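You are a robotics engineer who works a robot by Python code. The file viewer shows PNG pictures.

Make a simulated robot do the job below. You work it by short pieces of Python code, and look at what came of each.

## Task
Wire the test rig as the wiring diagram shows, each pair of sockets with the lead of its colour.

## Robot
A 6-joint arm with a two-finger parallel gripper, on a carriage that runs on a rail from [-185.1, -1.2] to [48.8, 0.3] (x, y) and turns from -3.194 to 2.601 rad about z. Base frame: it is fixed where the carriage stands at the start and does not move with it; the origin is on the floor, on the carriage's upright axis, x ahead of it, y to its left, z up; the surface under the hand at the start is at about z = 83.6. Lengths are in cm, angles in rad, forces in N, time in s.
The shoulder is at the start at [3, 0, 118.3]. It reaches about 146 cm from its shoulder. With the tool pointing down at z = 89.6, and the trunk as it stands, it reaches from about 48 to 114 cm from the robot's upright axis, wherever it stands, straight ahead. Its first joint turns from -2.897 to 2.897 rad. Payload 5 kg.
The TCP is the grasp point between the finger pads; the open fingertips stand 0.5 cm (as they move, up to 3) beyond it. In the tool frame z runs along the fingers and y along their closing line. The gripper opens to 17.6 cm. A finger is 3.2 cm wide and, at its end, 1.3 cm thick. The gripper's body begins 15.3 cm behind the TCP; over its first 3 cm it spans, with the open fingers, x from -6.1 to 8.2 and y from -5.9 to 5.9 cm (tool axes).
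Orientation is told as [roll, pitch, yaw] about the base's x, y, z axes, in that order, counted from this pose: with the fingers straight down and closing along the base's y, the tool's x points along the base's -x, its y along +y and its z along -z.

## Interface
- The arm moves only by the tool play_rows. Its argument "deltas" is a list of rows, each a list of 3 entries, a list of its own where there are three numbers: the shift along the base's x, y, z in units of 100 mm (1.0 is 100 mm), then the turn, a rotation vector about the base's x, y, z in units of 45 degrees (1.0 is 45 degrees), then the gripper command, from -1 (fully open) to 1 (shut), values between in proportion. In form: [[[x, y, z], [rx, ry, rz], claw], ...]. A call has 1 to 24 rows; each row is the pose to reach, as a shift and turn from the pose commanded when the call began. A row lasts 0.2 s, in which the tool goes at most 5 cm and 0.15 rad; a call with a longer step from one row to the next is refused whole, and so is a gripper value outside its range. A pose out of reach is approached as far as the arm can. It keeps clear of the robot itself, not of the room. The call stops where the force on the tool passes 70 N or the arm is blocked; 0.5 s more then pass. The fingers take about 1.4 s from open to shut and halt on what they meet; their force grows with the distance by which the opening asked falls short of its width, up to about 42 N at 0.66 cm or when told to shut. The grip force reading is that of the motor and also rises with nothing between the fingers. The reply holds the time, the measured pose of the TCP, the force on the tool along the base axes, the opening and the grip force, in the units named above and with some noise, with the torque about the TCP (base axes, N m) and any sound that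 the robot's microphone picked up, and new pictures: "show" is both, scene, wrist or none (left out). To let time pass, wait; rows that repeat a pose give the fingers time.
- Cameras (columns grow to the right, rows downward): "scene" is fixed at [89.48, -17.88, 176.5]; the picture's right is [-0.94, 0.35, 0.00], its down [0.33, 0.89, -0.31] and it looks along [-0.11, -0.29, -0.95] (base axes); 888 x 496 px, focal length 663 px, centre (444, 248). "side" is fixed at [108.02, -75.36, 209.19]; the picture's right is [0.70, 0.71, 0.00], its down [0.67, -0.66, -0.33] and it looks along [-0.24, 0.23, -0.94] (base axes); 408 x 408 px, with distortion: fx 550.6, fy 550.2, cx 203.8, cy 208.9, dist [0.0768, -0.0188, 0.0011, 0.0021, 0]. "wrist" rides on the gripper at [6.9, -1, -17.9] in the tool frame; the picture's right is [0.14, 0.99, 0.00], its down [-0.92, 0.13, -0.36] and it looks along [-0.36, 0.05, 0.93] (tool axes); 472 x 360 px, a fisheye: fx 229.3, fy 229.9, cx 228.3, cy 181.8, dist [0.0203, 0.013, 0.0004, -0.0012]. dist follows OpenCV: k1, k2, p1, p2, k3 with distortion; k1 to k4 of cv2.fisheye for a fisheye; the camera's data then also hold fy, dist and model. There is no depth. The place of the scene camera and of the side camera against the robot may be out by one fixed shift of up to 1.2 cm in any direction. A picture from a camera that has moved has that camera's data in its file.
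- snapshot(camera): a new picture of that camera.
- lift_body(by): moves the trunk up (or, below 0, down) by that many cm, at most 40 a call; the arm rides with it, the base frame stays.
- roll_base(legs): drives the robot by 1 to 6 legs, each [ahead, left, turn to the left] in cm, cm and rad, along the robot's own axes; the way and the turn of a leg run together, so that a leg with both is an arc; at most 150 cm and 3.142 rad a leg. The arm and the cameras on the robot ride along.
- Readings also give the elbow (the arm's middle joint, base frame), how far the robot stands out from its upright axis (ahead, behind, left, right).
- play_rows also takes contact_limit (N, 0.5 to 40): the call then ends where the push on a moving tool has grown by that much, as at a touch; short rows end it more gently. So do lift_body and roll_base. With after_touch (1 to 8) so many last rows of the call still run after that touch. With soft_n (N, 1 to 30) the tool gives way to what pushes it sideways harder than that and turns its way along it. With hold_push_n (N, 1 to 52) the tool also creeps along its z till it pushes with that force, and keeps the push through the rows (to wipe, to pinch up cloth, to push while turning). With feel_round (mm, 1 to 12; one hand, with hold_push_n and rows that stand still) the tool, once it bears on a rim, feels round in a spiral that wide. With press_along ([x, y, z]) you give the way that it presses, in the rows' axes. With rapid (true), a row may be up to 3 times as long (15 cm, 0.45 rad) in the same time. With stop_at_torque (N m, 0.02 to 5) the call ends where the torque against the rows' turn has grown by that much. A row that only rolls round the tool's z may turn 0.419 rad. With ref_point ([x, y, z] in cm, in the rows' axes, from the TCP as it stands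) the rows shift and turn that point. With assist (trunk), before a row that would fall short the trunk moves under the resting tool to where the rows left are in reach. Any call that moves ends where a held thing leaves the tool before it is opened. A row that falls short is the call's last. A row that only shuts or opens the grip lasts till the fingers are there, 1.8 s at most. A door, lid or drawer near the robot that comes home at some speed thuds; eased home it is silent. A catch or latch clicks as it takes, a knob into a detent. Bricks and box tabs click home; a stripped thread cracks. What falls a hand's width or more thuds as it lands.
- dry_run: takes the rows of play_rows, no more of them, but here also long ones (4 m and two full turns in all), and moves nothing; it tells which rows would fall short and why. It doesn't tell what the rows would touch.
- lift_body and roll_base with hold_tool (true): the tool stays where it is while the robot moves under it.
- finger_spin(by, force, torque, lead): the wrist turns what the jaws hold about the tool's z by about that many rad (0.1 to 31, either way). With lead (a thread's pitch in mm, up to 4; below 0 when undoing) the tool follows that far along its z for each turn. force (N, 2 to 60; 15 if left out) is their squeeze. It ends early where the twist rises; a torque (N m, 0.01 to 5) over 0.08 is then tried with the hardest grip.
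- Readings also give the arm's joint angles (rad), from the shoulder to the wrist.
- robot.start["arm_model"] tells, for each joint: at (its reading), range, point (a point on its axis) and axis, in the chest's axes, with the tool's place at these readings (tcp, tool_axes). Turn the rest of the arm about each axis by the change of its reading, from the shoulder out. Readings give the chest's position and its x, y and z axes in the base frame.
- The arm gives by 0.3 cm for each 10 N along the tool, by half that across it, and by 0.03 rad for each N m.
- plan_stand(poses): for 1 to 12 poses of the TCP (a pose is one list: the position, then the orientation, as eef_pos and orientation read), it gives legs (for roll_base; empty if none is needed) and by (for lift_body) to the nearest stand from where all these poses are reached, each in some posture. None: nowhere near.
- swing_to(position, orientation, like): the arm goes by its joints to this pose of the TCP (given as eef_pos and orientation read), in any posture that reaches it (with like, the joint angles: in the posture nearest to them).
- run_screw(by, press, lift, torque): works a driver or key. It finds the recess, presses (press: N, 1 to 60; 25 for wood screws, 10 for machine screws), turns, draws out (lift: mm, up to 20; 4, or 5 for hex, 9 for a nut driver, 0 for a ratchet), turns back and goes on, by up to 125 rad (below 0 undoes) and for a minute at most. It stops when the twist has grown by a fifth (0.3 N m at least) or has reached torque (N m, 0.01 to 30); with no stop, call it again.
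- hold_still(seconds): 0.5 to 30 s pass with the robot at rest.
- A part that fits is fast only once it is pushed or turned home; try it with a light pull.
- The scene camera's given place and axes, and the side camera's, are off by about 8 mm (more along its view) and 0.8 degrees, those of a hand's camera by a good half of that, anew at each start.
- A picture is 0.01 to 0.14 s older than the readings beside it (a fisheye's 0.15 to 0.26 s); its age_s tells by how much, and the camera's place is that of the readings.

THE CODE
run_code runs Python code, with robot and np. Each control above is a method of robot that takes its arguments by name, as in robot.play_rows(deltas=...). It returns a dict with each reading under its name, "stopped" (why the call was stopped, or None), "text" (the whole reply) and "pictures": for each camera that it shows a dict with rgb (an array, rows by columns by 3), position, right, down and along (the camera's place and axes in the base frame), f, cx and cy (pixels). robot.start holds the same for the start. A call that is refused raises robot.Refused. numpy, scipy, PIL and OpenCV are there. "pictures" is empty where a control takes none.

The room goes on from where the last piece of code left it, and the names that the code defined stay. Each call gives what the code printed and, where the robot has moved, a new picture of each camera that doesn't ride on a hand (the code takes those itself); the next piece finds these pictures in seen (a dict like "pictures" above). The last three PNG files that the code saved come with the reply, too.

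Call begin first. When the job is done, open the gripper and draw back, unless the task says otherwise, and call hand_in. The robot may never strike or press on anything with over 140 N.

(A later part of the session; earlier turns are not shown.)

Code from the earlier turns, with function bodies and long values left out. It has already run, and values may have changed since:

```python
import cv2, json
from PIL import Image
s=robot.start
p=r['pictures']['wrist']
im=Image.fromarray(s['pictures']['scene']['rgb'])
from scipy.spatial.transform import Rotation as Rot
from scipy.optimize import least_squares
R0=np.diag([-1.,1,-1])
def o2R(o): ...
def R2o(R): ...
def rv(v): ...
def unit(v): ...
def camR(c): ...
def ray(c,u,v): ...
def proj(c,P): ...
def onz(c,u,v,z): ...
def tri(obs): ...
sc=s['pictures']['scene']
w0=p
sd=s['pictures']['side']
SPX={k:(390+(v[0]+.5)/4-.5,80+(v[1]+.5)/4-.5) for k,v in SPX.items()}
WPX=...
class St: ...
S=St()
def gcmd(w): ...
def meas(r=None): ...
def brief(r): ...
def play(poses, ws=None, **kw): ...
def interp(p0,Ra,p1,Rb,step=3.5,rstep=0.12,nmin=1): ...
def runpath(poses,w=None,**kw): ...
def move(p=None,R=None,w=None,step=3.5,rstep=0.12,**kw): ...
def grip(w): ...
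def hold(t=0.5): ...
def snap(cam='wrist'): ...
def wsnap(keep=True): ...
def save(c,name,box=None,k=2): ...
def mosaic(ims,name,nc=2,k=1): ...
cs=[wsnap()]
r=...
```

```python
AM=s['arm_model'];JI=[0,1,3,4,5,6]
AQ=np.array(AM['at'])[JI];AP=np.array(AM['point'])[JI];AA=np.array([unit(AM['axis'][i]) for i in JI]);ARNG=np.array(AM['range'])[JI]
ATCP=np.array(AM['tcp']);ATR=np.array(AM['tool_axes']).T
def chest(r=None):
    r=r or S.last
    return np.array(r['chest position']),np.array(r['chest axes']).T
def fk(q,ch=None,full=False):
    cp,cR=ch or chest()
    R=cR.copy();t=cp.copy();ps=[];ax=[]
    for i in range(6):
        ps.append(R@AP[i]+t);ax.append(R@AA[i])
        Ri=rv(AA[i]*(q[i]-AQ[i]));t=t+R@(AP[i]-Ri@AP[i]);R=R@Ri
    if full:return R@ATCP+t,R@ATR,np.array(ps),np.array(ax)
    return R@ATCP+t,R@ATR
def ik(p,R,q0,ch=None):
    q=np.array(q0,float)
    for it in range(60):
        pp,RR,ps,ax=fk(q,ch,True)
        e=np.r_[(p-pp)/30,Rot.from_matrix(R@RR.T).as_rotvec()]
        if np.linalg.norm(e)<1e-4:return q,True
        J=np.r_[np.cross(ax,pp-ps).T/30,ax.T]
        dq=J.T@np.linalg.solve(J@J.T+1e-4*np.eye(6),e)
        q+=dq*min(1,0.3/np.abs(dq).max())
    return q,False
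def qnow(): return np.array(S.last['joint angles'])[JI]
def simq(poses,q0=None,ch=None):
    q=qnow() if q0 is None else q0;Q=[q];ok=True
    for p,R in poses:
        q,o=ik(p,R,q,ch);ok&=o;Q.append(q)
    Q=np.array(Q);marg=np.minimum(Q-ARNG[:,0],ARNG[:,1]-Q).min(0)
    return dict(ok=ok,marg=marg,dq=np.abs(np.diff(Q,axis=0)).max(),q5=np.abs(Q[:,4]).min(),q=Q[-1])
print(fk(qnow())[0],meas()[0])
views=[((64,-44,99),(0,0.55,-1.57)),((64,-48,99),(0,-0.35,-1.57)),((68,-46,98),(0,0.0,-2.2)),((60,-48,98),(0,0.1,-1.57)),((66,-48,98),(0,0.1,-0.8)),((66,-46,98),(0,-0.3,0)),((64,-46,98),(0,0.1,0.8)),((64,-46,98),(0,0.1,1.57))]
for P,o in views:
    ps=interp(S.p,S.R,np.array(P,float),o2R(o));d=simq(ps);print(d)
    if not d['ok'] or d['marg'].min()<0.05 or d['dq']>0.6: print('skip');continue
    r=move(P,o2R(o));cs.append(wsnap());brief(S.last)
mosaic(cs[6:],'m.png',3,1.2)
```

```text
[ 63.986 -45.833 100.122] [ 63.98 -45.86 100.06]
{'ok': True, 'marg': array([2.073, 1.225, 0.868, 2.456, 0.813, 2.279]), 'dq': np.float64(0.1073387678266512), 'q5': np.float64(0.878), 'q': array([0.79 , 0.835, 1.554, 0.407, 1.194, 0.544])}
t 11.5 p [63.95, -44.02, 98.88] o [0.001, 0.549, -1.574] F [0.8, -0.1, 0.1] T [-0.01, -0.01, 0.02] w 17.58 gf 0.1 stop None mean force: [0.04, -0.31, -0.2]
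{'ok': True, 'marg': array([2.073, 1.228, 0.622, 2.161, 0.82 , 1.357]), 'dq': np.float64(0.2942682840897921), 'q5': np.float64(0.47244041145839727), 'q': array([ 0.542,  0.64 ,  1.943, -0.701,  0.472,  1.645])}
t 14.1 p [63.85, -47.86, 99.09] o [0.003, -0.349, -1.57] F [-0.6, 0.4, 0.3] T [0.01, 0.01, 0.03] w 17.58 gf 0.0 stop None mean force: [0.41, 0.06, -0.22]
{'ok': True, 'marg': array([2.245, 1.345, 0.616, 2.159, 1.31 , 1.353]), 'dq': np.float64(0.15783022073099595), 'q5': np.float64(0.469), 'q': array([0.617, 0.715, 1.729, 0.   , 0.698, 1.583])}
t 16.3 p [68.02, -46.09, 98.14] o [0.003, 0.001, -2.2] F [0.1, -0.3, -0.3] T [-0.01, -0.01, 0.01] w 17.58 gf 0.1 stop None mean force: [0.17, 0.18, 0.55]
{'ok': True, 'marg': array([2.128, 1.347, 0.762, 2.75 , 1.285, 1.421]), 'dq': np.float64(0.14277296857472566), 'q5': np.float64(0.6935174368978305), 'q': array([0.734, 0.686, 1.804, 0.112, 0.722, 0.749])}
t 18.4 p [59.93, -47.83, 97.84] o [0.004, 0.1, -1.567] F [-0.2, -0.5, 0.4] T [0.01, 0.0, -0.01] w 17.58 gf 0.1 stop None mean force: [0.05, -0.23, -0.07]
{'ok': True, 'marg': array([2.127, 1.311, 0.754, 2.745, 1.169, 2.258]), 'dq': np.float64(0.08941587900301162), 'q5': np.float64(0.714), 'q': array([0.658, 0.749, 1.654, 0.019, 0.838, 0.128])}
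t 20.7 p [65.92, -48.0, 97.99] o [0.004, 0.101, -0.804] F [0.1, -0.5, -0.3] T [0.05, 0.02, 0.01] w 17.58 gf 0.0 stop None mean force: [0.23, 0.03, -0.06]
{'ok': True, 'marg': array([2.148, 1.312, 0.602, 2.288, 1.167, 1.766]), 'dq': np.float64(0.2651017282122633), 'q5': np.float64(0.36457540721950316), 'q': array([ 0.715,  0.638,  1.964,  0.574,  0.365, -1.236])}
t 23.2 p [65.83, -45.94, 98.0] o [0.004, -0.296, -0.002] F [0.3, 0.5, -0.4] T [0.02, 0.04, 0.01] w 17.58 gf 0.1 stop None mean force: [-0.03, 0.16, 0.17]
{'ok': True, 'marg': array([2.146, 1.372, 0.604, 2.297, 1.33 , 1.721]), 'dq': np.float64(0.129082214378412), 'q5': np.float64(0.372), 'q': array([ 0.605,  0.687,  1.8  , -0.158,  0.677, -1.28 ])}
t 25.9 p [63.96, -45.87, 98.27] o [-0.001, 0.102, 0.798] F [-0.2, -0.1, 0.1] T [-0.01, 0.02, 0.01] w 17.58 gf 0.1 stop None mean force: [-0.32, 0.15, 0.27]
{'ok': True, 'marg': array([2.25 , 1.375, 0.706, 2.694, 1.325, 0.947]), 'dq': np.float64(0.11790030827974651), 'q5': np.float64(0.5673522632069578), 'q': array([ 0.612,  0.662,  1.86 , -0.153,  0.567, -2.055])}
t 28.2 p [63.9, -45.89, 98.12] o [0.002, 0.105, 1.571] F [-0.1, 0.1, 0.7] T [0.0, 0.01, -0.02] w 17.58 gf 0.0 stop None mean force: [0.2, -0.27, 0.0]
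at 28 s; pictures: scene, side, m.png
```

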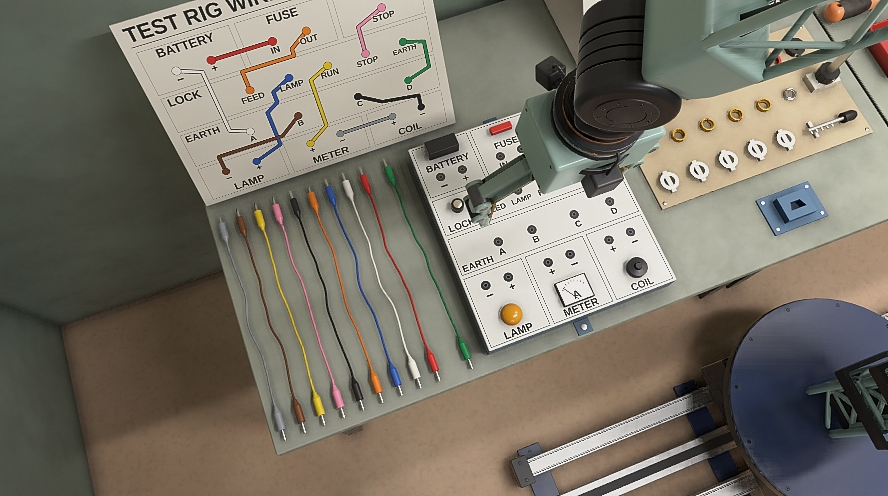

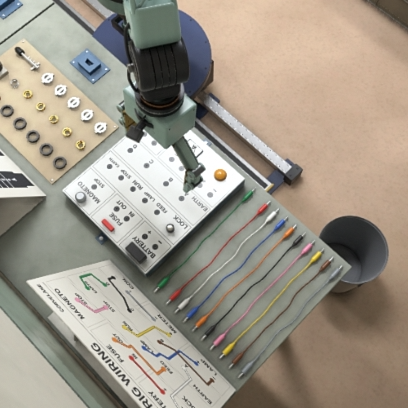

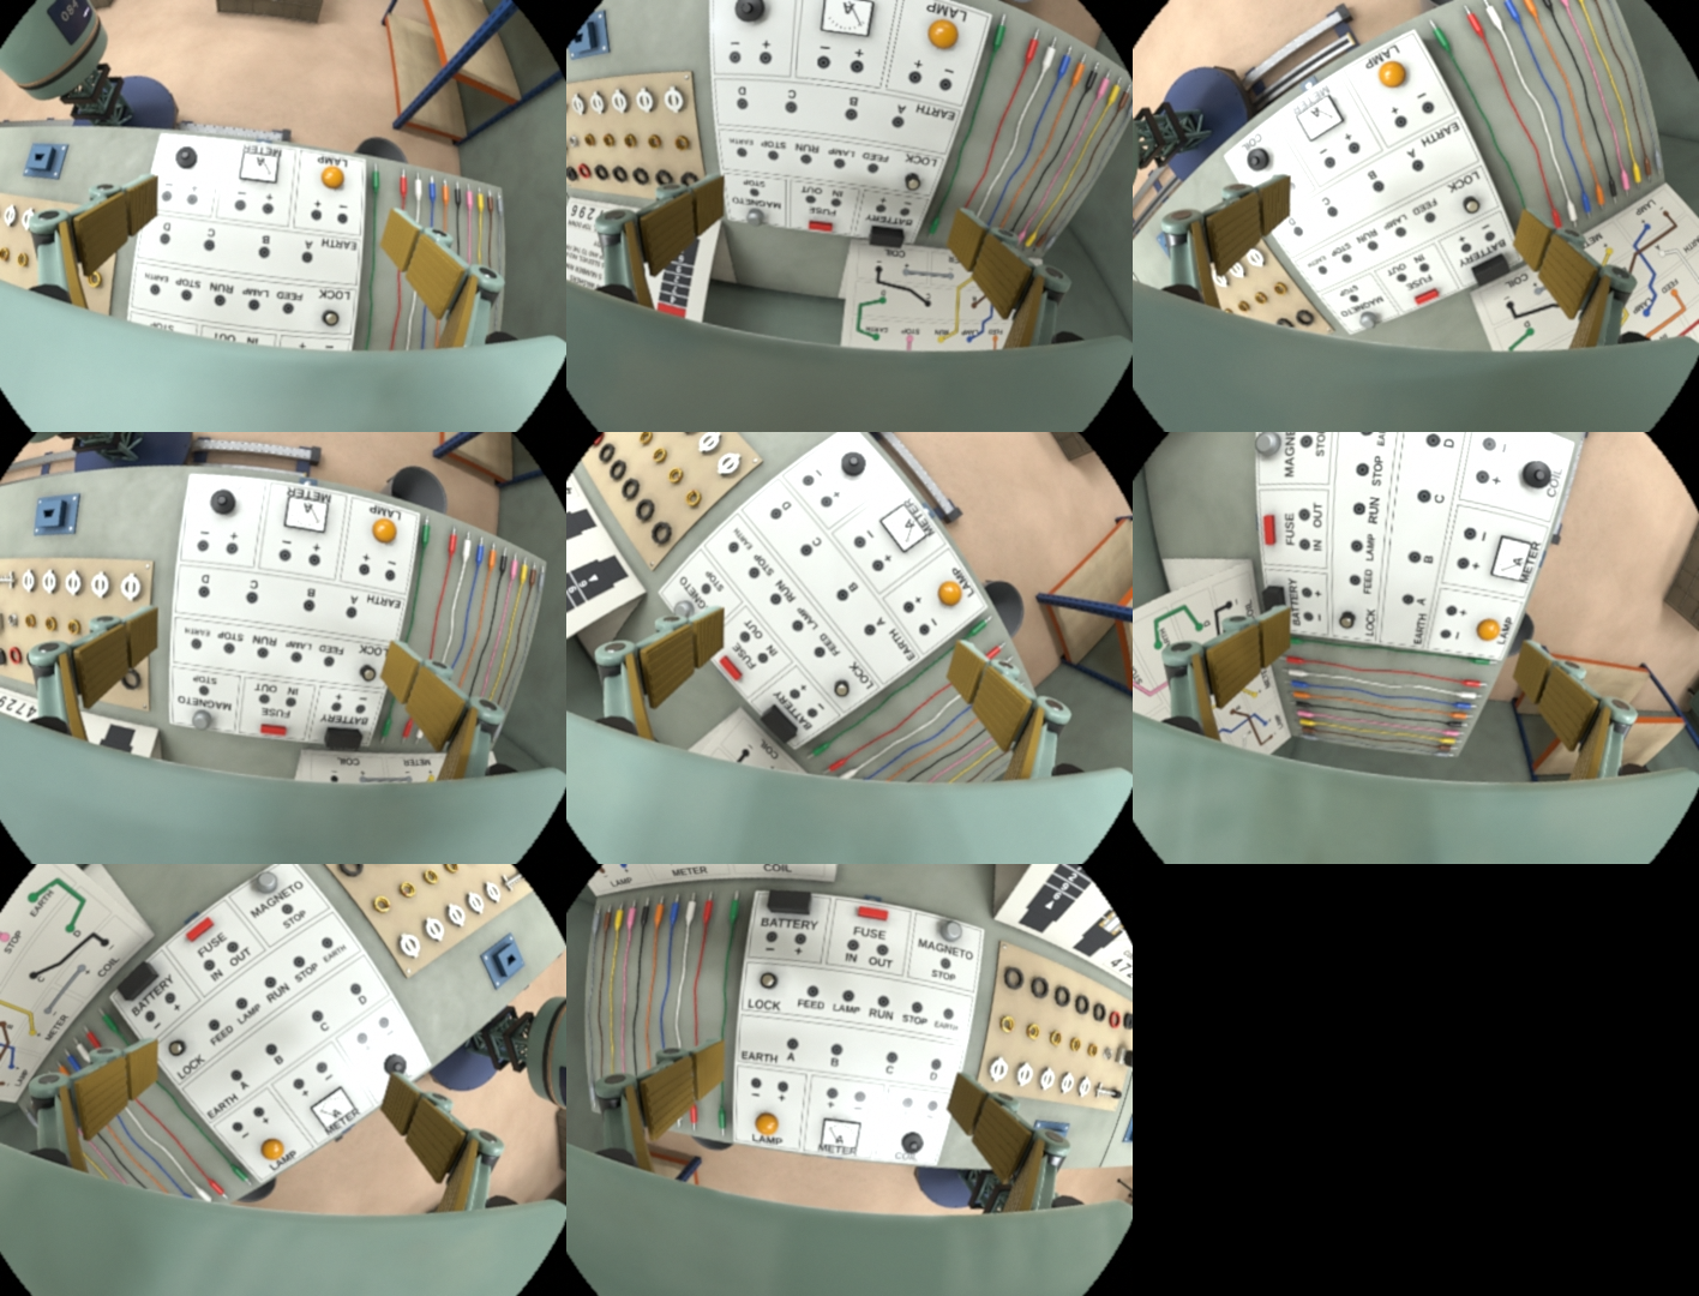

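```python
for c in cs:
    pf,Rf=fk(np.array(c['q'])[JI])
    print(c['tR'].T@(c['position']-c['tp']), c['tR'].T@c['along'], '| fk',Rf.T@(c['position']-pf),Rf.T@c['along'])
def blobs(c,k=4):
    g=cv2.cvtColor(c['rgb'],cv2.COLOR_RGB2GRAY).astype(np.float32)
    return g
def refine(c,uv,rad):
    g=cv2.cvtColor(c['rgb'],cv2.COLOR_RGB2GRAY).astype(np.float32);u,v=uv
    n=int(rad*1.7)+2
    for it in range(6):
        if not(n<u<g.shape[1]-n-1 and n<v<g.shape[0]-n-1):return None
        iu,iv=int(round(u)),int(round(v));pt=g[iv-n:iv+n+1,iu-n:iu+n+1]
        Y,X=np.mgrid[iv-n:iv+n+1,iu-n:iu+n+1];rr=np.hypot(X-u,Y-v)
        bg=np.percentile(pt[rr>rad*1.15],70);lo=np.percentile(pt[rr<rad*0.8],60)
        if bg-lo<20:
            if it>1: return None
            lo=bg-20
        wt=np.clip(((bg-pt)/(bg-lo)-0.25)/0.5,0,1)*np.clip(rad*1.3+0.5-rr,0,1)
        if wt.sum()<3:return None
        u,v=(wt*X).sum()/wt.sum(),(wt*Y).sum()/wt.sum()
    return np.array([u,v]),wt.sum(),bg
names=list(SPX)
S0={k:onz(w0,WPX[k][0]/2-.25,WPX[k][1]/2-.25,83.6) for k in names}
vis=[]
for c in cs[:9]:
    im=c['rgb'].copy()
    for k in names:
        u,v=proj(c,S0[k]);cv2.circle(im,(int(round(u)),int(round(v))),1,(255,0,0),-1)
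    vis.append(im)
mosaic(vis,'m.png',3,1.3)
```

```text
[  6.873  -0.989 -17.895] [-0.358  0.054  0.932] | fk [  6.857  -1.086 -17.73 ] [-0.358  0.053  0.932]
[  6.791  -0.953 -17.87 ] [-0.359  0.049  0.932] | fk [  6.855  -1.015 -17.88 ] [-0.358  0.05   0.932]
[  6.884  -0.968 -17.7  ] [-0.358  0.052  0.932] | fk [  7.     -1.063 -17.759] [-0.358  0.051  0.932]
[  6.821  -0.9   -17.846] [-0.357  0.05   0.933] | fk [  6.845  -0.98  -17.826] [-0.357  0.049  0.933]
[  6.888  -0.808 -17.888] [-0.358  0.049  0.932] | fk [  6.916  -1.038 -17.938] [-0.36   0.05   0.932]
[  6.733  -0.898 -17.881] [-0.358  0.051  0.932] | fk [  6.722  -0.898 -17.815] [-0.36   0.051  0.932]
[  6.909  -0.961 -17.836] [-0.36   0.052  0.932] | fk [  6.664  -1.03  -17.77 ] [-0.358  0.05   0.932]
[  6.995  -0.876 -17.893] [-0.36   0.049  0.932] | fk [  6.922  -0.898 -17.824] [-0.36   0.05   0.932]
[  7.03   -1.019 -17.726] [-0.359  0.05   0.932] | fk [  6.834  -0.95  -17.659] [-0.359  0.05   0.932]
[  6.817  -0.979 -17.923] [-0.358  0.049  0.932] | fk [  6.798  -0.937 -17.758] [-0.357  0.049  0.933]
[  6.828  -0.757 -17.866] [-0.358  0.048  0.933] | fk [  6.729  -0.978 -17.769] [-0.359  0.05   0.932]
[  6.875  -1.042 -17.804] [-0.359  0.052  0.932] | fk [  6.953  -0.971 -17.736] [-0.358  0.051  0.932]
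[  6.729  -1.074 -17.826] [-0.36   0.051  0.931] | fk [  6.801  -0.99  -17.807] [-0.36   0.05   0.932]
[  6.939  -1.013 -17.853] [-0.358  0.05   0.933] | fk [  6.965  -0.981 -17.923] [-0.357  0.05   0.933]
at 28 s; pictures: m.png
```

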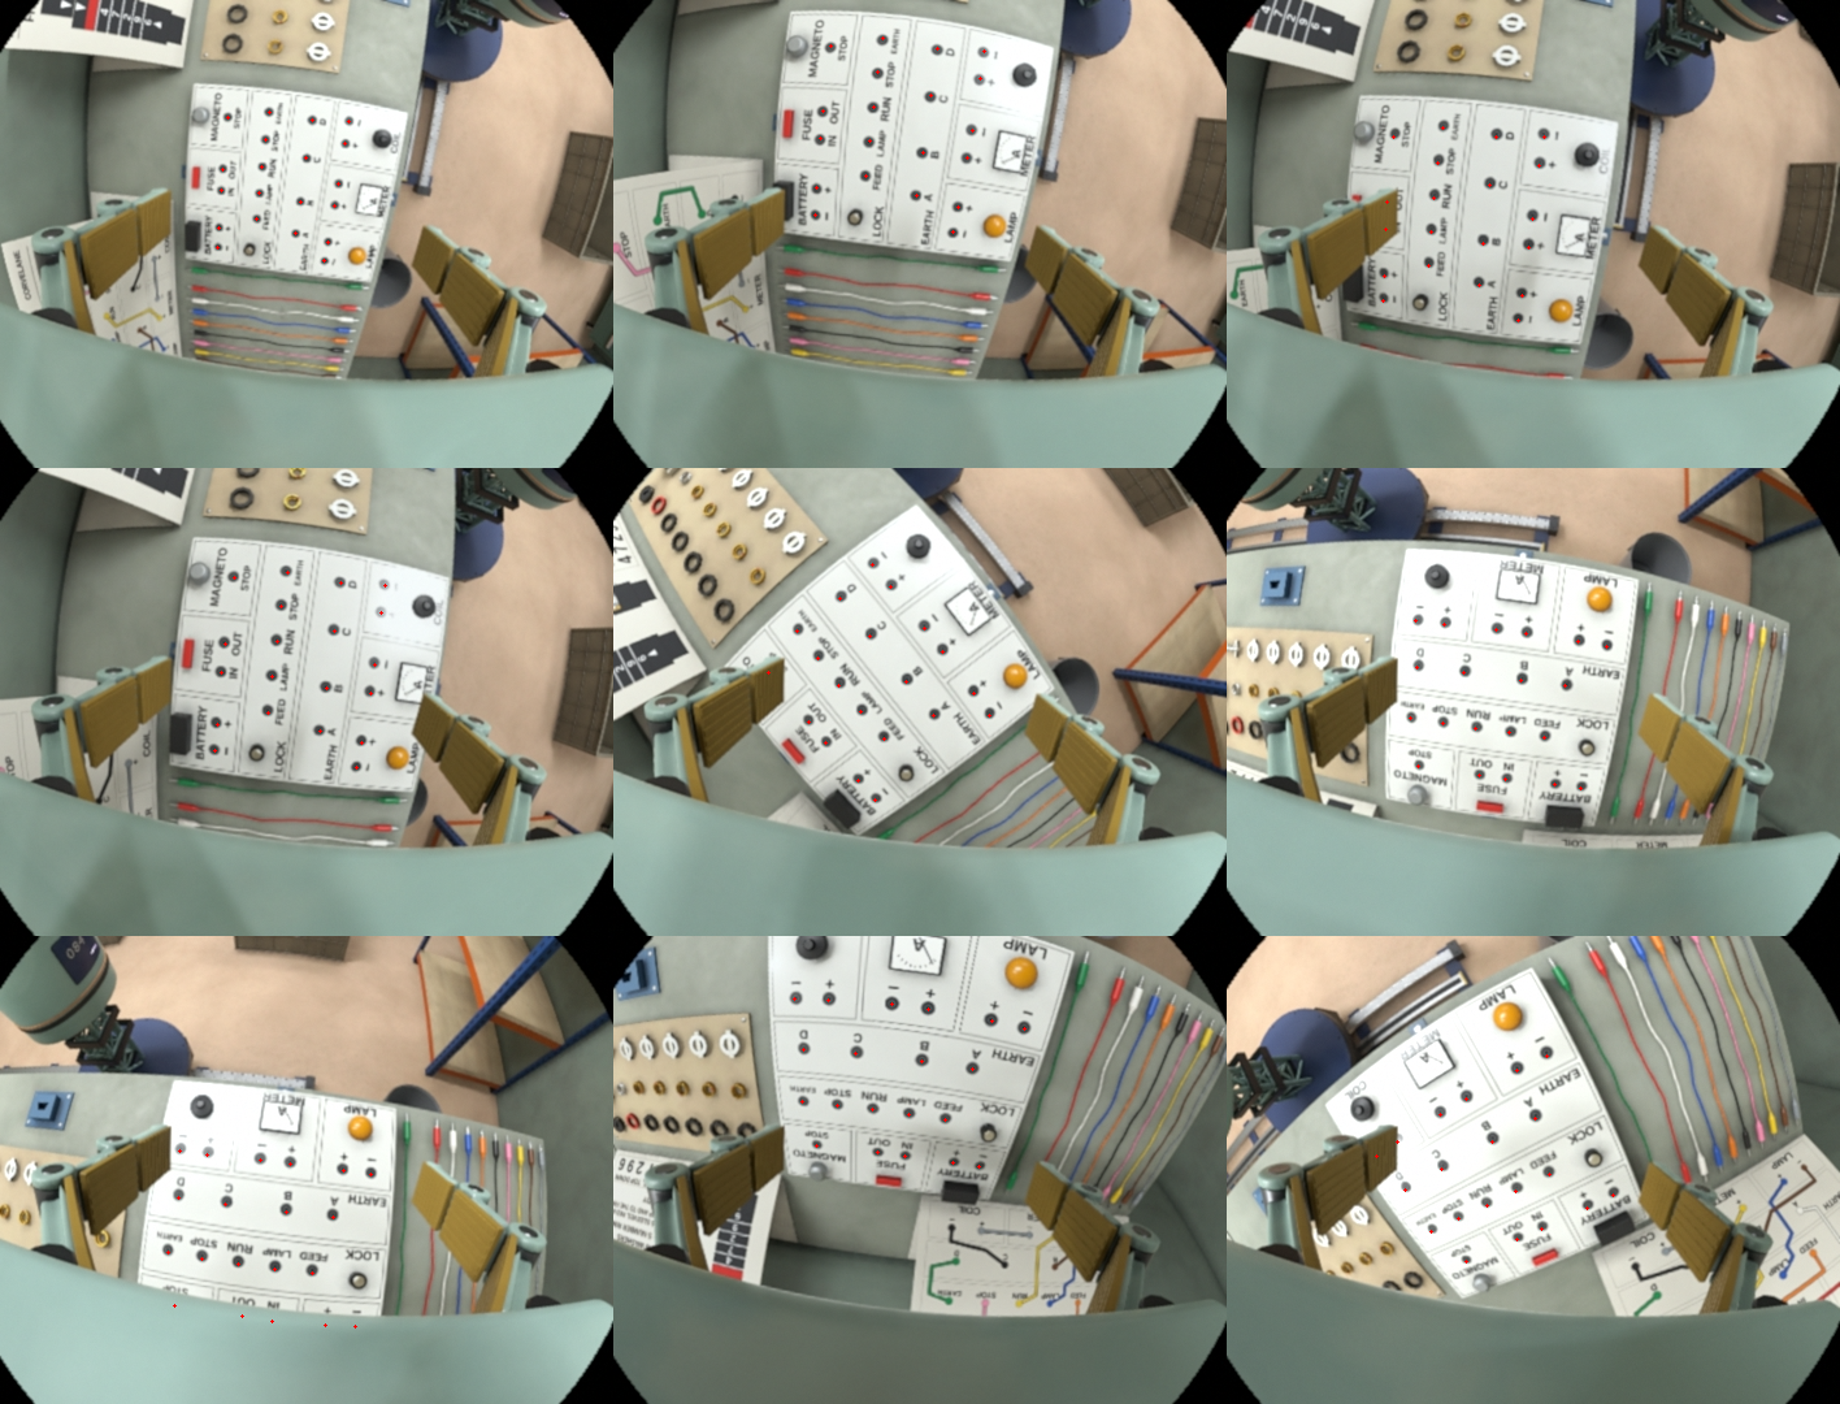

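```python
def sock_obs(c,SK,zr=0.62):
    out={}
    for k in SK:
        P=SK[k];uv=proj(c,P);rad=zr*c['f']/np.linalg.norm(P-c['position'])
        r=refine(c,uv,rad)
        if r is None: continue
        e,a,bg=r
        if np.linalg.norm(e-uv)>rad*0.9 or bg<150 or a>np.pi*rad**2*1.45 or a<np.pi*rad**2*0.4: continue
        out[k]=e
    return out
def adj(c,x):
    d=dict(c);R=camR(c);d['position']=c['position']+R@x[:3];R=R@rv(x[3:6]);d['right'],d['down'],d['along']=R.T;return d
OB=[sock_obs(c,S0) for c in cs];print([len(o) for o in OB])
def unpack(x): return {k:np.r_[x[6+2*i:8+2*i],x[46]] for i,k in enumerate(names)}
def res(x):
    SK=unpack(x);out=[]
    for c,o in zip(cs,OB):
        d=adj(c,x[:6]);out.append((proj(d,np.array([SK[k] for k in o]))-np.array(list(o.values()))).ravel())
    return np.concatenate(out)
x0=np.r_[np.zeros(6),np.array([S0[k][:2] for k in names]).ravel(),83.6]
f=least_squares(res,x0,loss='soft_l1',f_scale=0.3);x=f.x
print(x[:6],x[46],np.sqrt(np.mean(f.fun**2)),np.median(np.abs(f.fun)))
i=0
for o in OB:
    r=f.fun[i:i+2*len(o)].reshape(-1,2);i+=2*len(o);print(r.mean(0),r.std(0))
for k,v in unpack(x).items():print(k,v)
```

```text
[20, 20, 18, 20, 19, 20, 15, 20, 18, 20, 20, 17, 20, 20]
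[ 0.156  0.611 -0.53   0.01  -0.002 -0.005] 83.27402467144418 0.3930155679106625 0.2363185956945557
[-0.042 -0.112] [0.096 0.13 ]
[ 0.277 -0.264] [0.096 0.092]
[0.286 1.052] [0.121 0.063]
[-0.119  0.427] [0.066 0.063]
[-0.252  0.527] [0.078 0.071]
[-0.521 -0.26 ] [0.059 0.024]
[ 0.132 -0.136] [0.1   0.062]
[ 0.284 -0.107] [0.167 0.09 ]
[0.33  0.198] [0.113 0.106]
[-0.081  0.003] [0.057 0.039]
[-0.222 -0.246] [0.101 0.066]
[-0.11  0.31] [0.104 0.105]
[ 0.356 -1.079] [0.118 0.096]
[-0.195  0.068] [0.145 0.084]
BAT- [ 74.172 -58.901  83.274]
BAT+ [ 70.539 -58.923  83.274]
FIN [ 64.081 -58.962  83.274]
FOUT [ 60.461 -58.984  83.274]
MSTOP [ 52.183 -59.049  83.274]
FEED [ 68.074 -52.579  83.274]
LLAMP [ 63.73  -52.608  83.274]
RUN [ 59.391 -52.634  83.274]
LSTOP [ 55.058 -52.66   83.274]
LEARTH [ 50.728 -52.694  83.274]
A [ 69.742 -45.825  83.274]
B [ 64.191 -45.858  83.274]
C [ 57.126 -45.904  83.274]
D [ 51.086 -45.947  83.274]
LAMP- [ 74.056 -40.134  83.274]
LAMP+ [ 70.42  -40.161  83.274]
MET+ [ 63.954 -40.202  83.274]
MET- [ 60.337 -40.23   83.274]
COIL+ [ 53.871 -40.281  83.274]
COIL- [ 50.231 -40.294  83.274]
at 28 s; pictures: none, as the robot has not moved
```

```python
CP=np.array([6.9,-1,-17.9]);cr=unit([0.14,0.99,0]);ca=unit([-0.359,0.0505,0.932]);cr=unit(cr-ca*(cr@ca));CR=np.array([cr,np.cross(ca,cr),ca]).T
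def camfrom(c,p,R,m):
    d=dict(c);d['position']=p+R@(CP+m[:3]);Q=R@CR@rv(m[3:6]);d['right'],d['down'],d['along']=Q.T;return d
def ba(src,sp=0.06,sr=0.002):
    base=[src(c) for c in cs]
    def res(x):
        SK=unpack(x);out=[]
        for j,(c,o) in enumerate(zip(cs,OB)):
            e=x[47+6*j:53+6*j];p,R=base[j]
            d=camfrom(c,p+e[:3],rv(e[3:])@R,x[:6])
            out.append((proj(d,np.array([SK[k] for k in o]))-np.array(list(o.values()))).ravel()/0.08)
            out.append(np.r_[e[:3]/sp,e[3:]/sr])
        return np.concatenate(out)
    f=least_squares(res,np.r_[np.zeros(6),x[6:47],np.zeros(6*len(cs))],loss='soft_l1',f_scale=2)
    E=f.x[47:].reshape(-1,6);print(f.cost,f.x[:6],'z',f.x[46],'sd',E.std(0)*[1,1,1,100,100,100],f.x[6:8],f.x[44:46])
    return f
def fromcam(c):
    R=camR(c)@CR.T;U,_,V=np.linalg.svd(R);R=U@V;return c['position']-R@CP,R
srcs={'read':lambda c:(c['tp'],c['tR']),'cmd':lambda c:c['cmd'],'fk':lambda c:fk(np.array(c['q'])[JI]),'cam':fromcam}
FS={}
for n,fn in srcs.items():
    print(n);FS[n]=ba(fn)
print(FS['cmd'].x[47:].reshape(-1,6)*[1,1,1,100,100,100])
```

```text
read
87.83589856137482 [-0.358  0.199 -0.609  0.008 -0.001 -0.003] z 83.64530971528312 sd [0.037 0.058 0.052 0.093 0.16  0.117] [ 74.011 -58.781] [ 50.36  -40.367]
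cmd
107.26512942148065 [-0.343  0.168 -0.84   0.009  0.001 -0.002] z 83.72612853697436 sd [0.064 0.05  0.084 0.13  0.212 0.214] [ 74.072 -58.832] [ 50.401 -40.383]
fk
79.17671493626491 [-0.343  0.237 -0.722  0.008 -0.002 -0.   ] z 83.64694274273448 sd [0.022 0.041 0.046 0.073 0.121 0.119] [ 74.074 -58.771] [ 50.37  -40.204]
cam
85.22393325770076 [-0.314  0.18  -0.627  0.007 -0.002 -0.003] z 83.42350235512859 sd [0.067 0.033 0.043 0.089 0.126 0.102] [ 74.098 -58.822] [ 50.345 -40.29 ]
[[ 0.046 -0.02  -0.043 -0.095 -0.135 -0.004]
 [-0.021  0.111  0.142 -0.065  0.009 -0.08 ]
 [ 0.055 -0.021  0.104  0.16  -0.224  0.015]
 [-0.15  -0.059  0.059  0.189  0.07  -0.11 ]
 [ 0.101 -0.     0.035  0.021 -0.117  0.135]
 [-0.029 -0.031 -0.029  0.071  0.572  0.315]
 [ 0.045  0.044 -0.11   0.033 -0.032 -0.317]
 [-0.099  0.023  0.006 -0.093 -0.217 -0.052]
 [ 0.047 -0.068  0.001  0.015  0.085  0.054]
 [-0.053  0.055 -0.166  0.035 -0.025  0.332]
 [-0.002  0.023 -0.088  0.259  0.063 -0.461]
 [-0.001 -0.049 -0.024  0.225 -0.009  0.147]
 [ 0.038  0.054  0.109 -0.112 -0.21  -0.131]
 [-0.021 -0.041 -0.004 -0.178 -0.361  0.193]]
at 28 s; pictures: none, as the robot has not moved
```

```python
def avgpose(L,w=None):
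    w=np.ones(len(L)) if w is None else np.array(w,float);w=w/w.sum()
    return sum(wi*l[0] for wi,l in zip(w,L)),Rot.from_matrix(np.array([l[1] for l in L])).mean(w).as_matrix()
for c in cs: c['fk']=fk(np.array(c['q'])[JI],(np.array([0.045,0.1,118.35]),np.eye(3)))
def fused(c): return avgpose([(c['tp'],c['tR']),c['fk'],fromcam(c)],[1,1.2,1])
f=ba(fused,0.04,0.0013);MOUNT=f.x[:6].copy();SK=unpack(f.x)
for k,v in SK.items():print(k,v)
def fitfixed(c,ob):
    def r(x): return np.r_[(proj(adj(c,x),np.array([SK[k] for k in ob]))-np.array(list(ob.values()))).ravel()/0.1,x[:3]/1.0,x[3:]/0.012]
    f=least_squares(r,np.zeros(6),loss='soft_l1',f_scale=2);print(f.x,np.sqrt(np.mean(f.fun[:-6]**2))*0.1);return f.x
ob={k:refine(sc,SPX[k],4.5)[0] for k in names};XS=fitfixed(sc,ob);SC=adj(sc,XS)
SD3={'BAT-':(465,740),'BAT+':(435,709),'FIN':(380,655),'FOUT':(350,626),'MSTOP':(283,560),'FEED':(471,636),'LLAMP':(435,601),'RUN':(399,567),'LSTOP':(363,533),'LEARTH':(328,499),'A':(544,595),'B':(498,550),'C':(439,496),'D':(390,451),'LAMP-':(631,584),'LAMP+':(599,555),'MET+':(545,504),'MET-':(515,477),'COIL+':(462,428),'COIL-':(433,401)}
ob={k:refine(sd,np.array(SD3[k])/3-1/3,2.8)[0] for k in names};XD=fitfixed(sd,ob);SD=adj(sd,XD)
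def fix(c,cam):
    d=dict(SC if cam=='scene' else SD);d['rgb']=c['rgb'];return d
def ssnap(cam='scene'): return fix(snap(cam),cam)
def L4(u,v): return (190+(u+.5)/4-.5,140+(v+.5)/4-.5)
def D3(u,v): return ((u+.5)/3-.5,(v+.5)/3-.5)
for n,a,b in [('green near',(1098,840),(741,589)),('green far',(797,135),(487,850)),('red near',(970,890),(789,625)),('grey near',(357,1120),(1003,822)),('grey far',(133,358),(741,1101)),('corner',(352,1260),(1054,801)),('card',(68,265),(706,1168))]:
    print(n,tri([(SC,L4(*a)),(SD,D3(*b))]))
print('card R',tri([(SC,(455,122)),(SD,D3(330,780))]), 'card top?',onz(SD,*D3(80,845),103), onz(SC,109,26,103))
# a look at the gripper nearly shut
r=move((80,-35,112),o2R((0,0,0.8)));r=move((88,-35,112),o2R((0,0,0)));r=move((92,-35,112),o2R((0,0,-1.57)));grip(0);c=wsnap();brief(S.last)
save(c,'w.png',k=2.5)
```

```text
85.2942522373562 [-0.337  0.206 -0.653  0.008 -0.002 -0.002] z 83.56306488178298 sd [0.032 0.025 0.022 0.052 0.105 0.082] [ 74.067 -58.794] [ 50.351 -40.289]
BAT- [ 74.067 -58.794  83.563]
BAT+ [ 70.465 -58.809  83.563]
FIN [ 64.047 -58.836  83.563]
FOUT [ 60.455 -58.85   83.563]
MSTOP [ 52.244 -58.885  83.563]
FEED [ 68.03  -52.507  83.563]
LLAMP [ 63.718 -52.526  83.563]
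RUN [ 59.414 -52.544  83.563]
LSTOP [ 55.117 -52.562  83.563]
LEARTH [ 50.817 -52.584  83.563]
A [ 69.694 -45.805  83.563]
B [ 64.188 -45.83   83.563]
C [ 57.181 -45.863  83.563]
D [ 51.184 -45.893  83.563]
LAMP- [ 73.982 -40.164  83.563]
LAMP+ [ 70.375 -40.184  83.563]
MET+ [ 63.96  -40.214  83.563]
MET- [ 60.373 -40.236  83.563]
COIL+ [ 53.956 -40.277  83.563]
COIL- [ 50.351 -40.289  83.563]
[-0.389 -0.938 -0.814  0.004  0.011  0.001] 0.05538755606360557
[-0.032 -0.654 -0.574  0.002 -0.001  0.009] 0.06580126519425454
green near [ 79.953 -32.908  79.995]
green far [ 81.096 -63.368  80.687]
red near [ 85.097 -32.704  80.842]
grey near [108.266 -32.766  80.352]
grey far [108.223 -63.021  81.37 ]
corner [109.964 -28.327  79.506]
card [109.725 -68.169  80.392]
card R [ 67.937 -68.357  80.603] card top? [ 66.627 -83.853 103.   ] [110.791 -86.181 103.   ]
t 37.3 p [91.98, -34.91, 112.07] o [-0.002, -0.002, -1.573] F [-0.5, 0.3, -1.0] T [0.02, 0.02, 0.0] w 0.02 gf 30.2 stop None mean force: [-0.11, 0.24, 0.02]
at 37 s; pictures: scene, side, w.png
```

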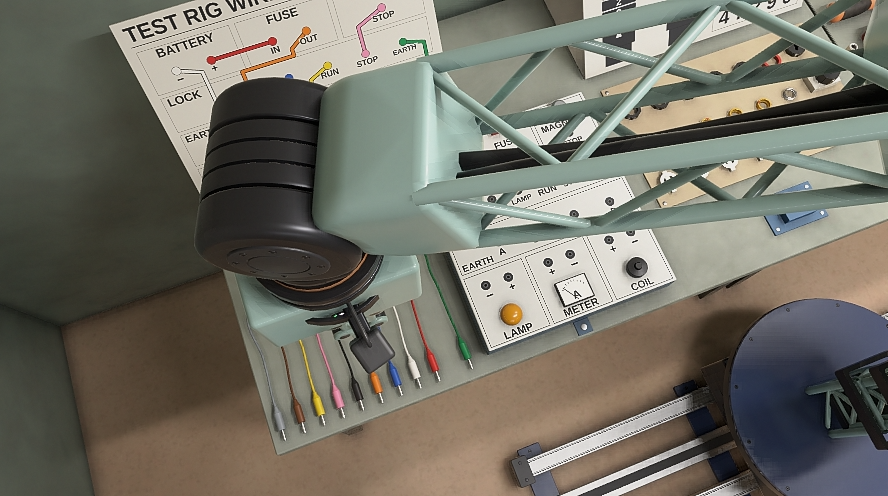

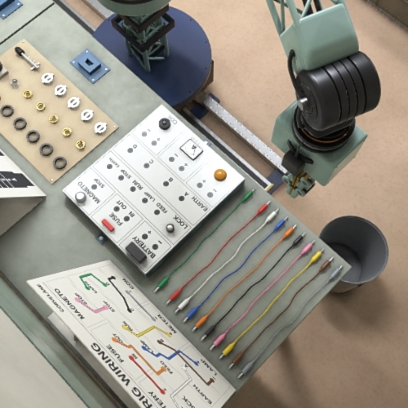

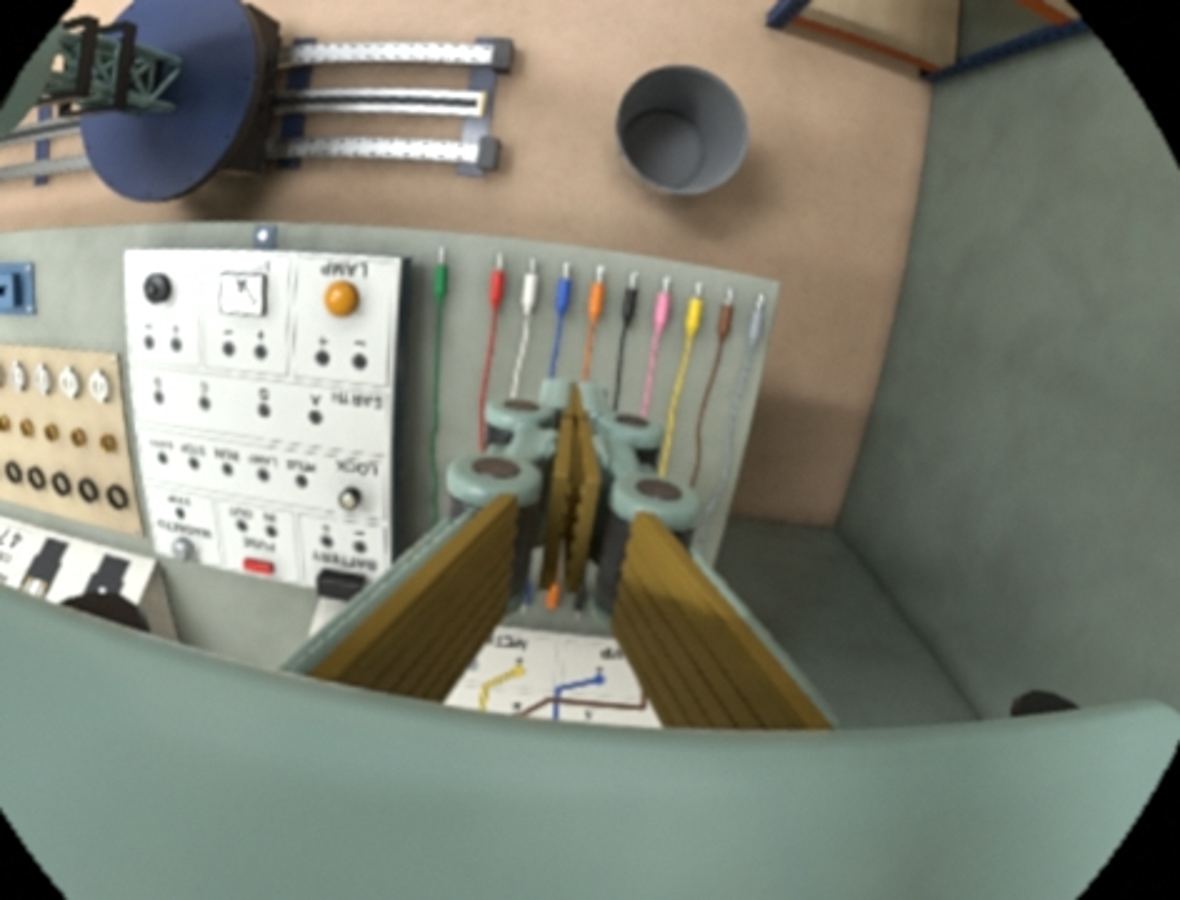

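```python
def tocam(c,p,R): return camfrom(c,p,R,MOUNT)
def wsnap(keep=True):
    r=hold(0.5);c=snap();c['tp'],c['tR']=meas(r);c['cmd']=(S.p.copy(),S.R.copy());c['q']=r['joint angles'];c['fk']=fk(qnow())
    p,R=fused(c);c=tocam(c,p,R);c['p'],c['R']=p,R;c['w']=r['gripper_width']
    if keep:S.pics.append(c)
    return c
def chk(p,R,verbose=True):
    d=simq(interp(S.p,S.R,np.array(p,float),R))
    good=d['ok'] and d['marg'].min()>0.03 and d['dq']<0.7
    if verbose and not good:print('BAD PATH',d)
    return good
def go(p=None,R=None,**kw):
    p=S.p if p is None else np.array(p,float);R=S.R if R is None else R
    assert chk(p,R)
    r=move(p,R,**kw);assert not r['stopped'],r['stopped']
    return r
def rect(c,O,ex,ey,xr,yr,k=40,grid=True):
    # ortho view of plane O+ex*x+ey*y ; x to the right, y downward
    xs=np.arange(xr[0],xr[1],1/k);ys=np.arange(yr[0],yr[1],1/k);X,Y=np.meshgrid(xs,ys)
    uv=proj(c,np.array(O)+X[...,None]*np.array(ex)+Y[...,None]*np.array(ey)).astype(np.float32)
    im=cv2.remap(c['rgb'],uv[...,0],uv[...,1],cv2.INTER_CUBIC)
    if grid:
        st=1 if k>=30 else 2 if k>=15 else 5
        for x in range(int(np.ceil(xr[0])),int(xr[1])+1):
            if x%st:continue
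            u=int(round((x-xr[0])*k));cv2.putText(im,str(x),(u-8,12),0,0.4,(255,0,255),1)
            for y in range(int(np.ceil(yr[0])),int(yr[1])+1):
                if y%st==0: cv2.circle(im,(u,int(round((y-yr[0])*k))),1,(255,0,255),-1)
        for y in range(int(np.ceil(yr[0])),int(yr[1])+1):
            if y%st==0:cv2.putText(im,str(y),(0,int(round((y-yr[0])*k))+4),0,0.4,(255,0,255),1)
    return im
go((85,-22,133),o2R((0,1.4,-1.57)))
G=[]
for w in [0,1.1,2.0,3.5]:
    grip(w);c=wsnap();d=ssnap();G.append((c,d));print(c['w'])
mosaic([rect(d,c['p'],c['R'][:,1],c['R'][:,2],(-7,7),(-17,5),32) for c,d in G],'m.png',4)
mosaic([c['rgb'][100:260,150:310] for c,d in G],'w.png',4,3)
```

```text
BAD PATH {'ok': True, 'marg': array([ 2.272,  1.146,  0.941,  1.733, -0.003,  1.803]), 'dq': np.float64(0.11581051198116445), 'q5': np.float64(1.173), 'q': array([0.59 , 0.913, 1.095, 1.13 , 2.01 , 0.981])}
Traceback (most recent call last):
  File "code9", line 32, in <module>
    go((85,-22,133),o2R((0,1.4,-1.57)))
    ~~^^^^^^^^^^^^^^^^^^^^^^^^^^^^^^^^^
  File "code9", line 14, in go
    assert chk(p,R)
           ~~~^^^^^
AssertionError
at 37 s; pictures: none, as the robot has not moved
```

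```python
go((88,-25,130),o2R((0,1.3,-1.9)))
G=[]
for w in [0,1.1,2.0,3.5]:
    grip(w);c=wsnap();d=ssnap();G.append((c,d));print(c['w'])
mosaic([rect(d,c['p'],c['R'][:,1],c['R'][:,2],(-7,7),(-17,5),32) for c,d in G],'m.png',4)
mosaic([c['rgb'][100:260,150:310] for c,d in G],'w.png',4,3)
```

```text
0.02
1.09
1.99
3.46
at 45 s; pictures: scene, side, m.png, w.png
```

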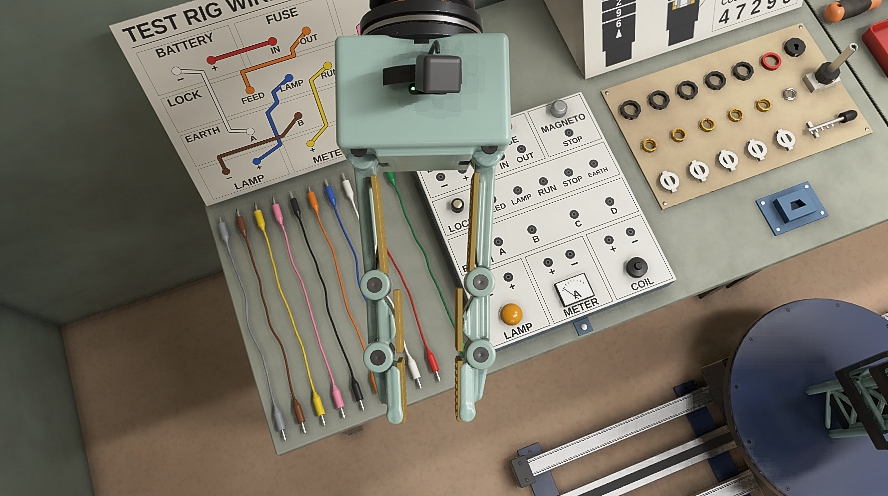

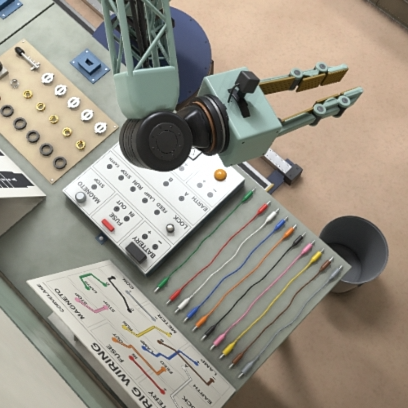

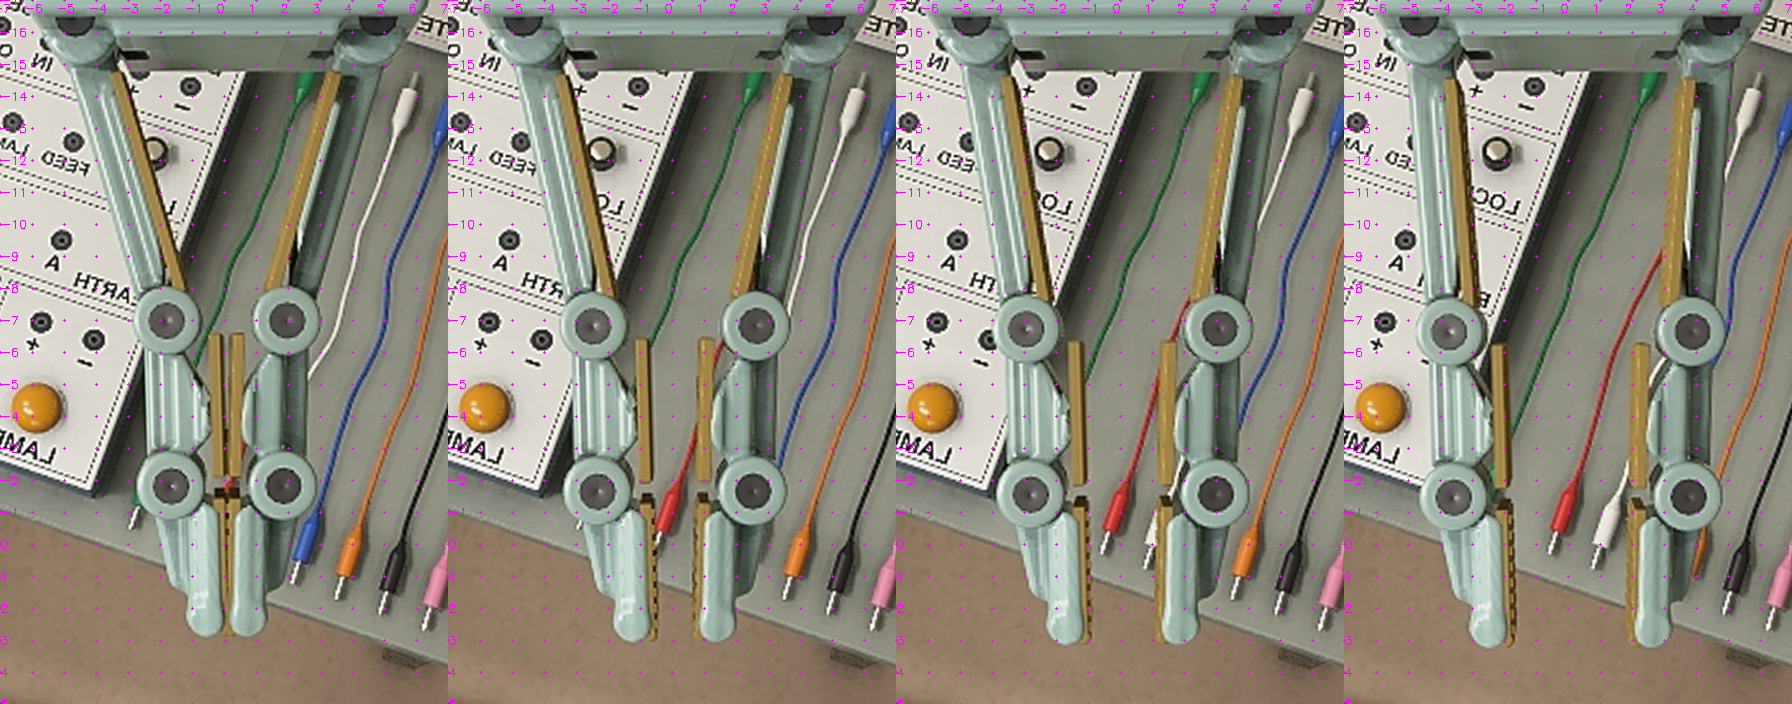

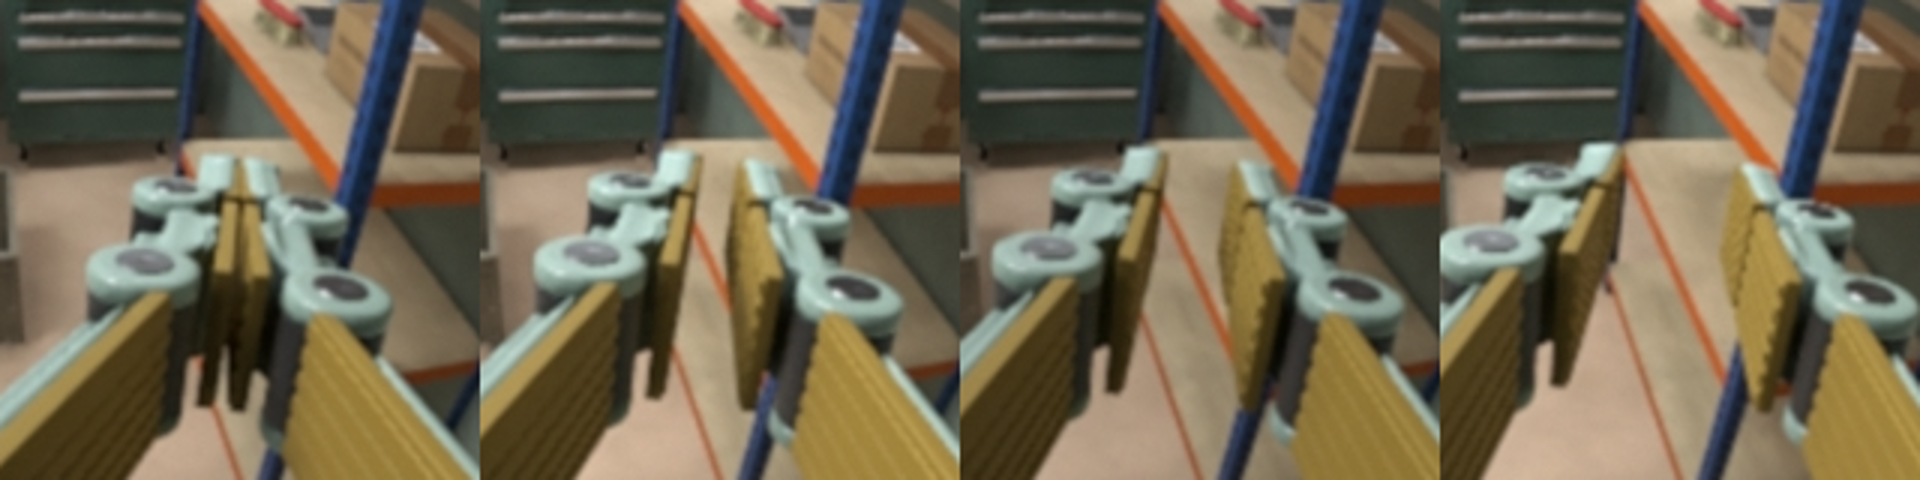

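```python
grip(1.1)
go((88,-25,130),S.R@rv([0,0,-1.57]))
c=wsnap();d=ssnap();print(c['q'])
save(rect(d,c['p'],c['R'][:,0],c['R'][:,2],(-11,11),(-26,5),32),'m.png',k=1)
```

```text
[0.639, 0.815, 0.0, 1.302, 1.178, 1.686, -0.609]
at 49 s; pictures: scene, side, m.png
```

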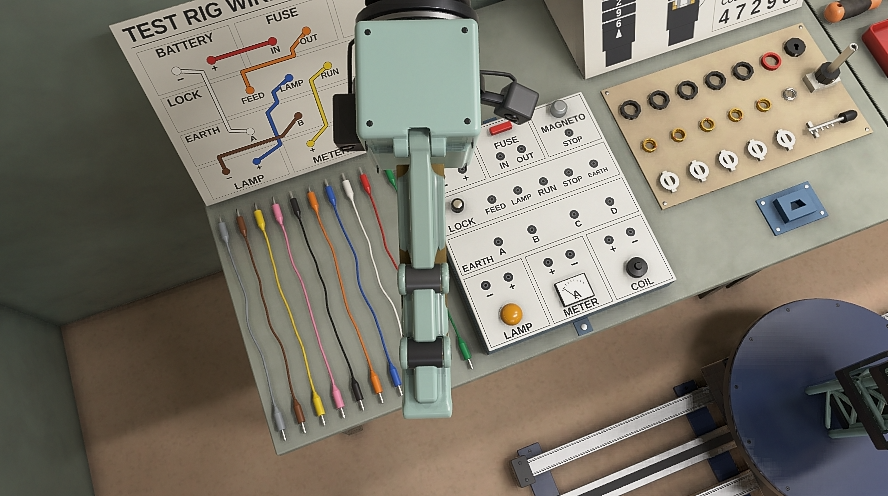

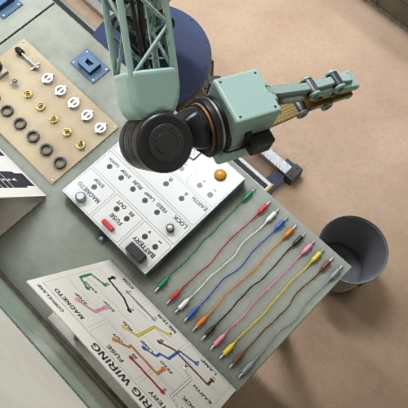

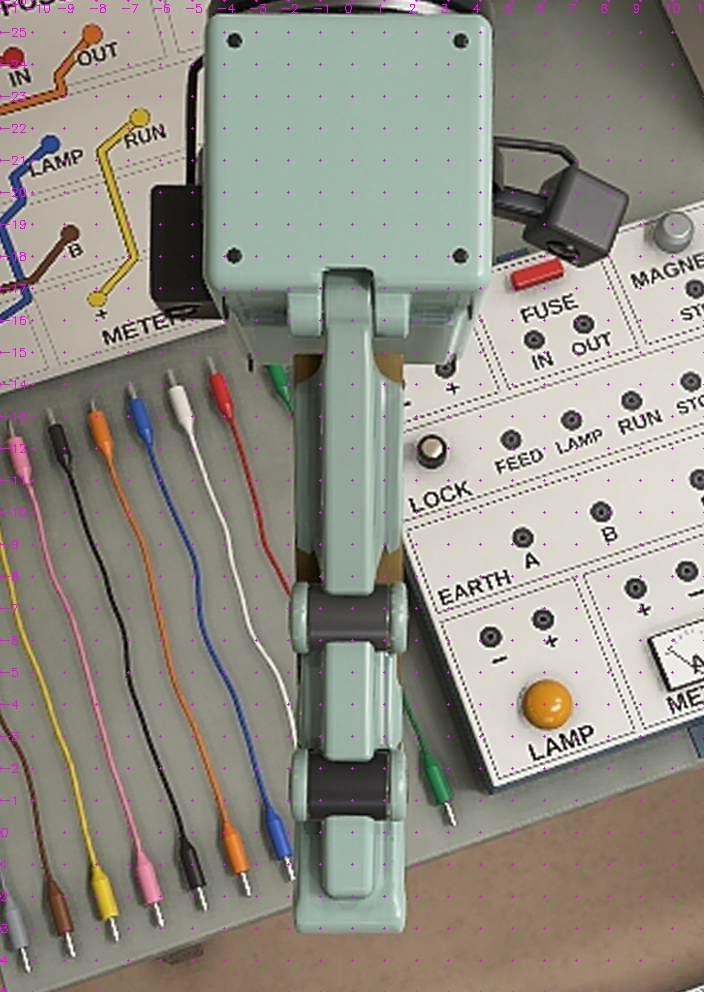

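```python
def top(c,z,xr=(44,112),yr=(-70,-26),k=22,grid=True):
    # like the scene camera: x decreasing to the right, y increasing downward
    xs=np.arange(xr[1],xr[0],-1/k);ys=np.arange(yr[0],yr[1],1/k);X,Y=np.meshgrid(xs,ys)
    uv=proj(c,np.stack([X,Y,np.full_like(X,z)],-1)).astype(np.float32)
    im=cv2.remap(c['rgb'],uv[...,0],uv[...,1],cv2.INTER_CUBIC)
    if grid:
        st=1 if k>=35 else 2
        for x in range(int(np.ceil(xr[0])),int(xr[1])+1):
            if x%st:continue
            u=int(round((xr[1]-x)*k));cv2.putText(im,str(x),(u-8,12),0,0.42,(255,0,255),1)
            for y in range(int(np.ceil(yr[0])),int(yr[1])+1):
                if y%st==0: cv2.circle(im,(u,int(round((y-yr[0])*k))),1,(255,0,255),-1)
        for y in range(int(np.ceil(yr[0])),int(yr[1])+1):
            if y%st==0:cv2.putText(im,str(y),(0,int(round((y-yr[0])*k))+4),0,0.42,(255,0,255),1)
    return im
save(top(SC,80.6,(75,112),(-69,-27),36),'m.png',k=1)
go((88,-25,130),o2R((0,1.3,-1.9)))
go((83,-45,100),o2R((0,0,-1.57)))
c=wsnap();save(c,'w.png',k=2.5)
```

```text
at 56 s; pictures: scene, side, m.png, w.png
```

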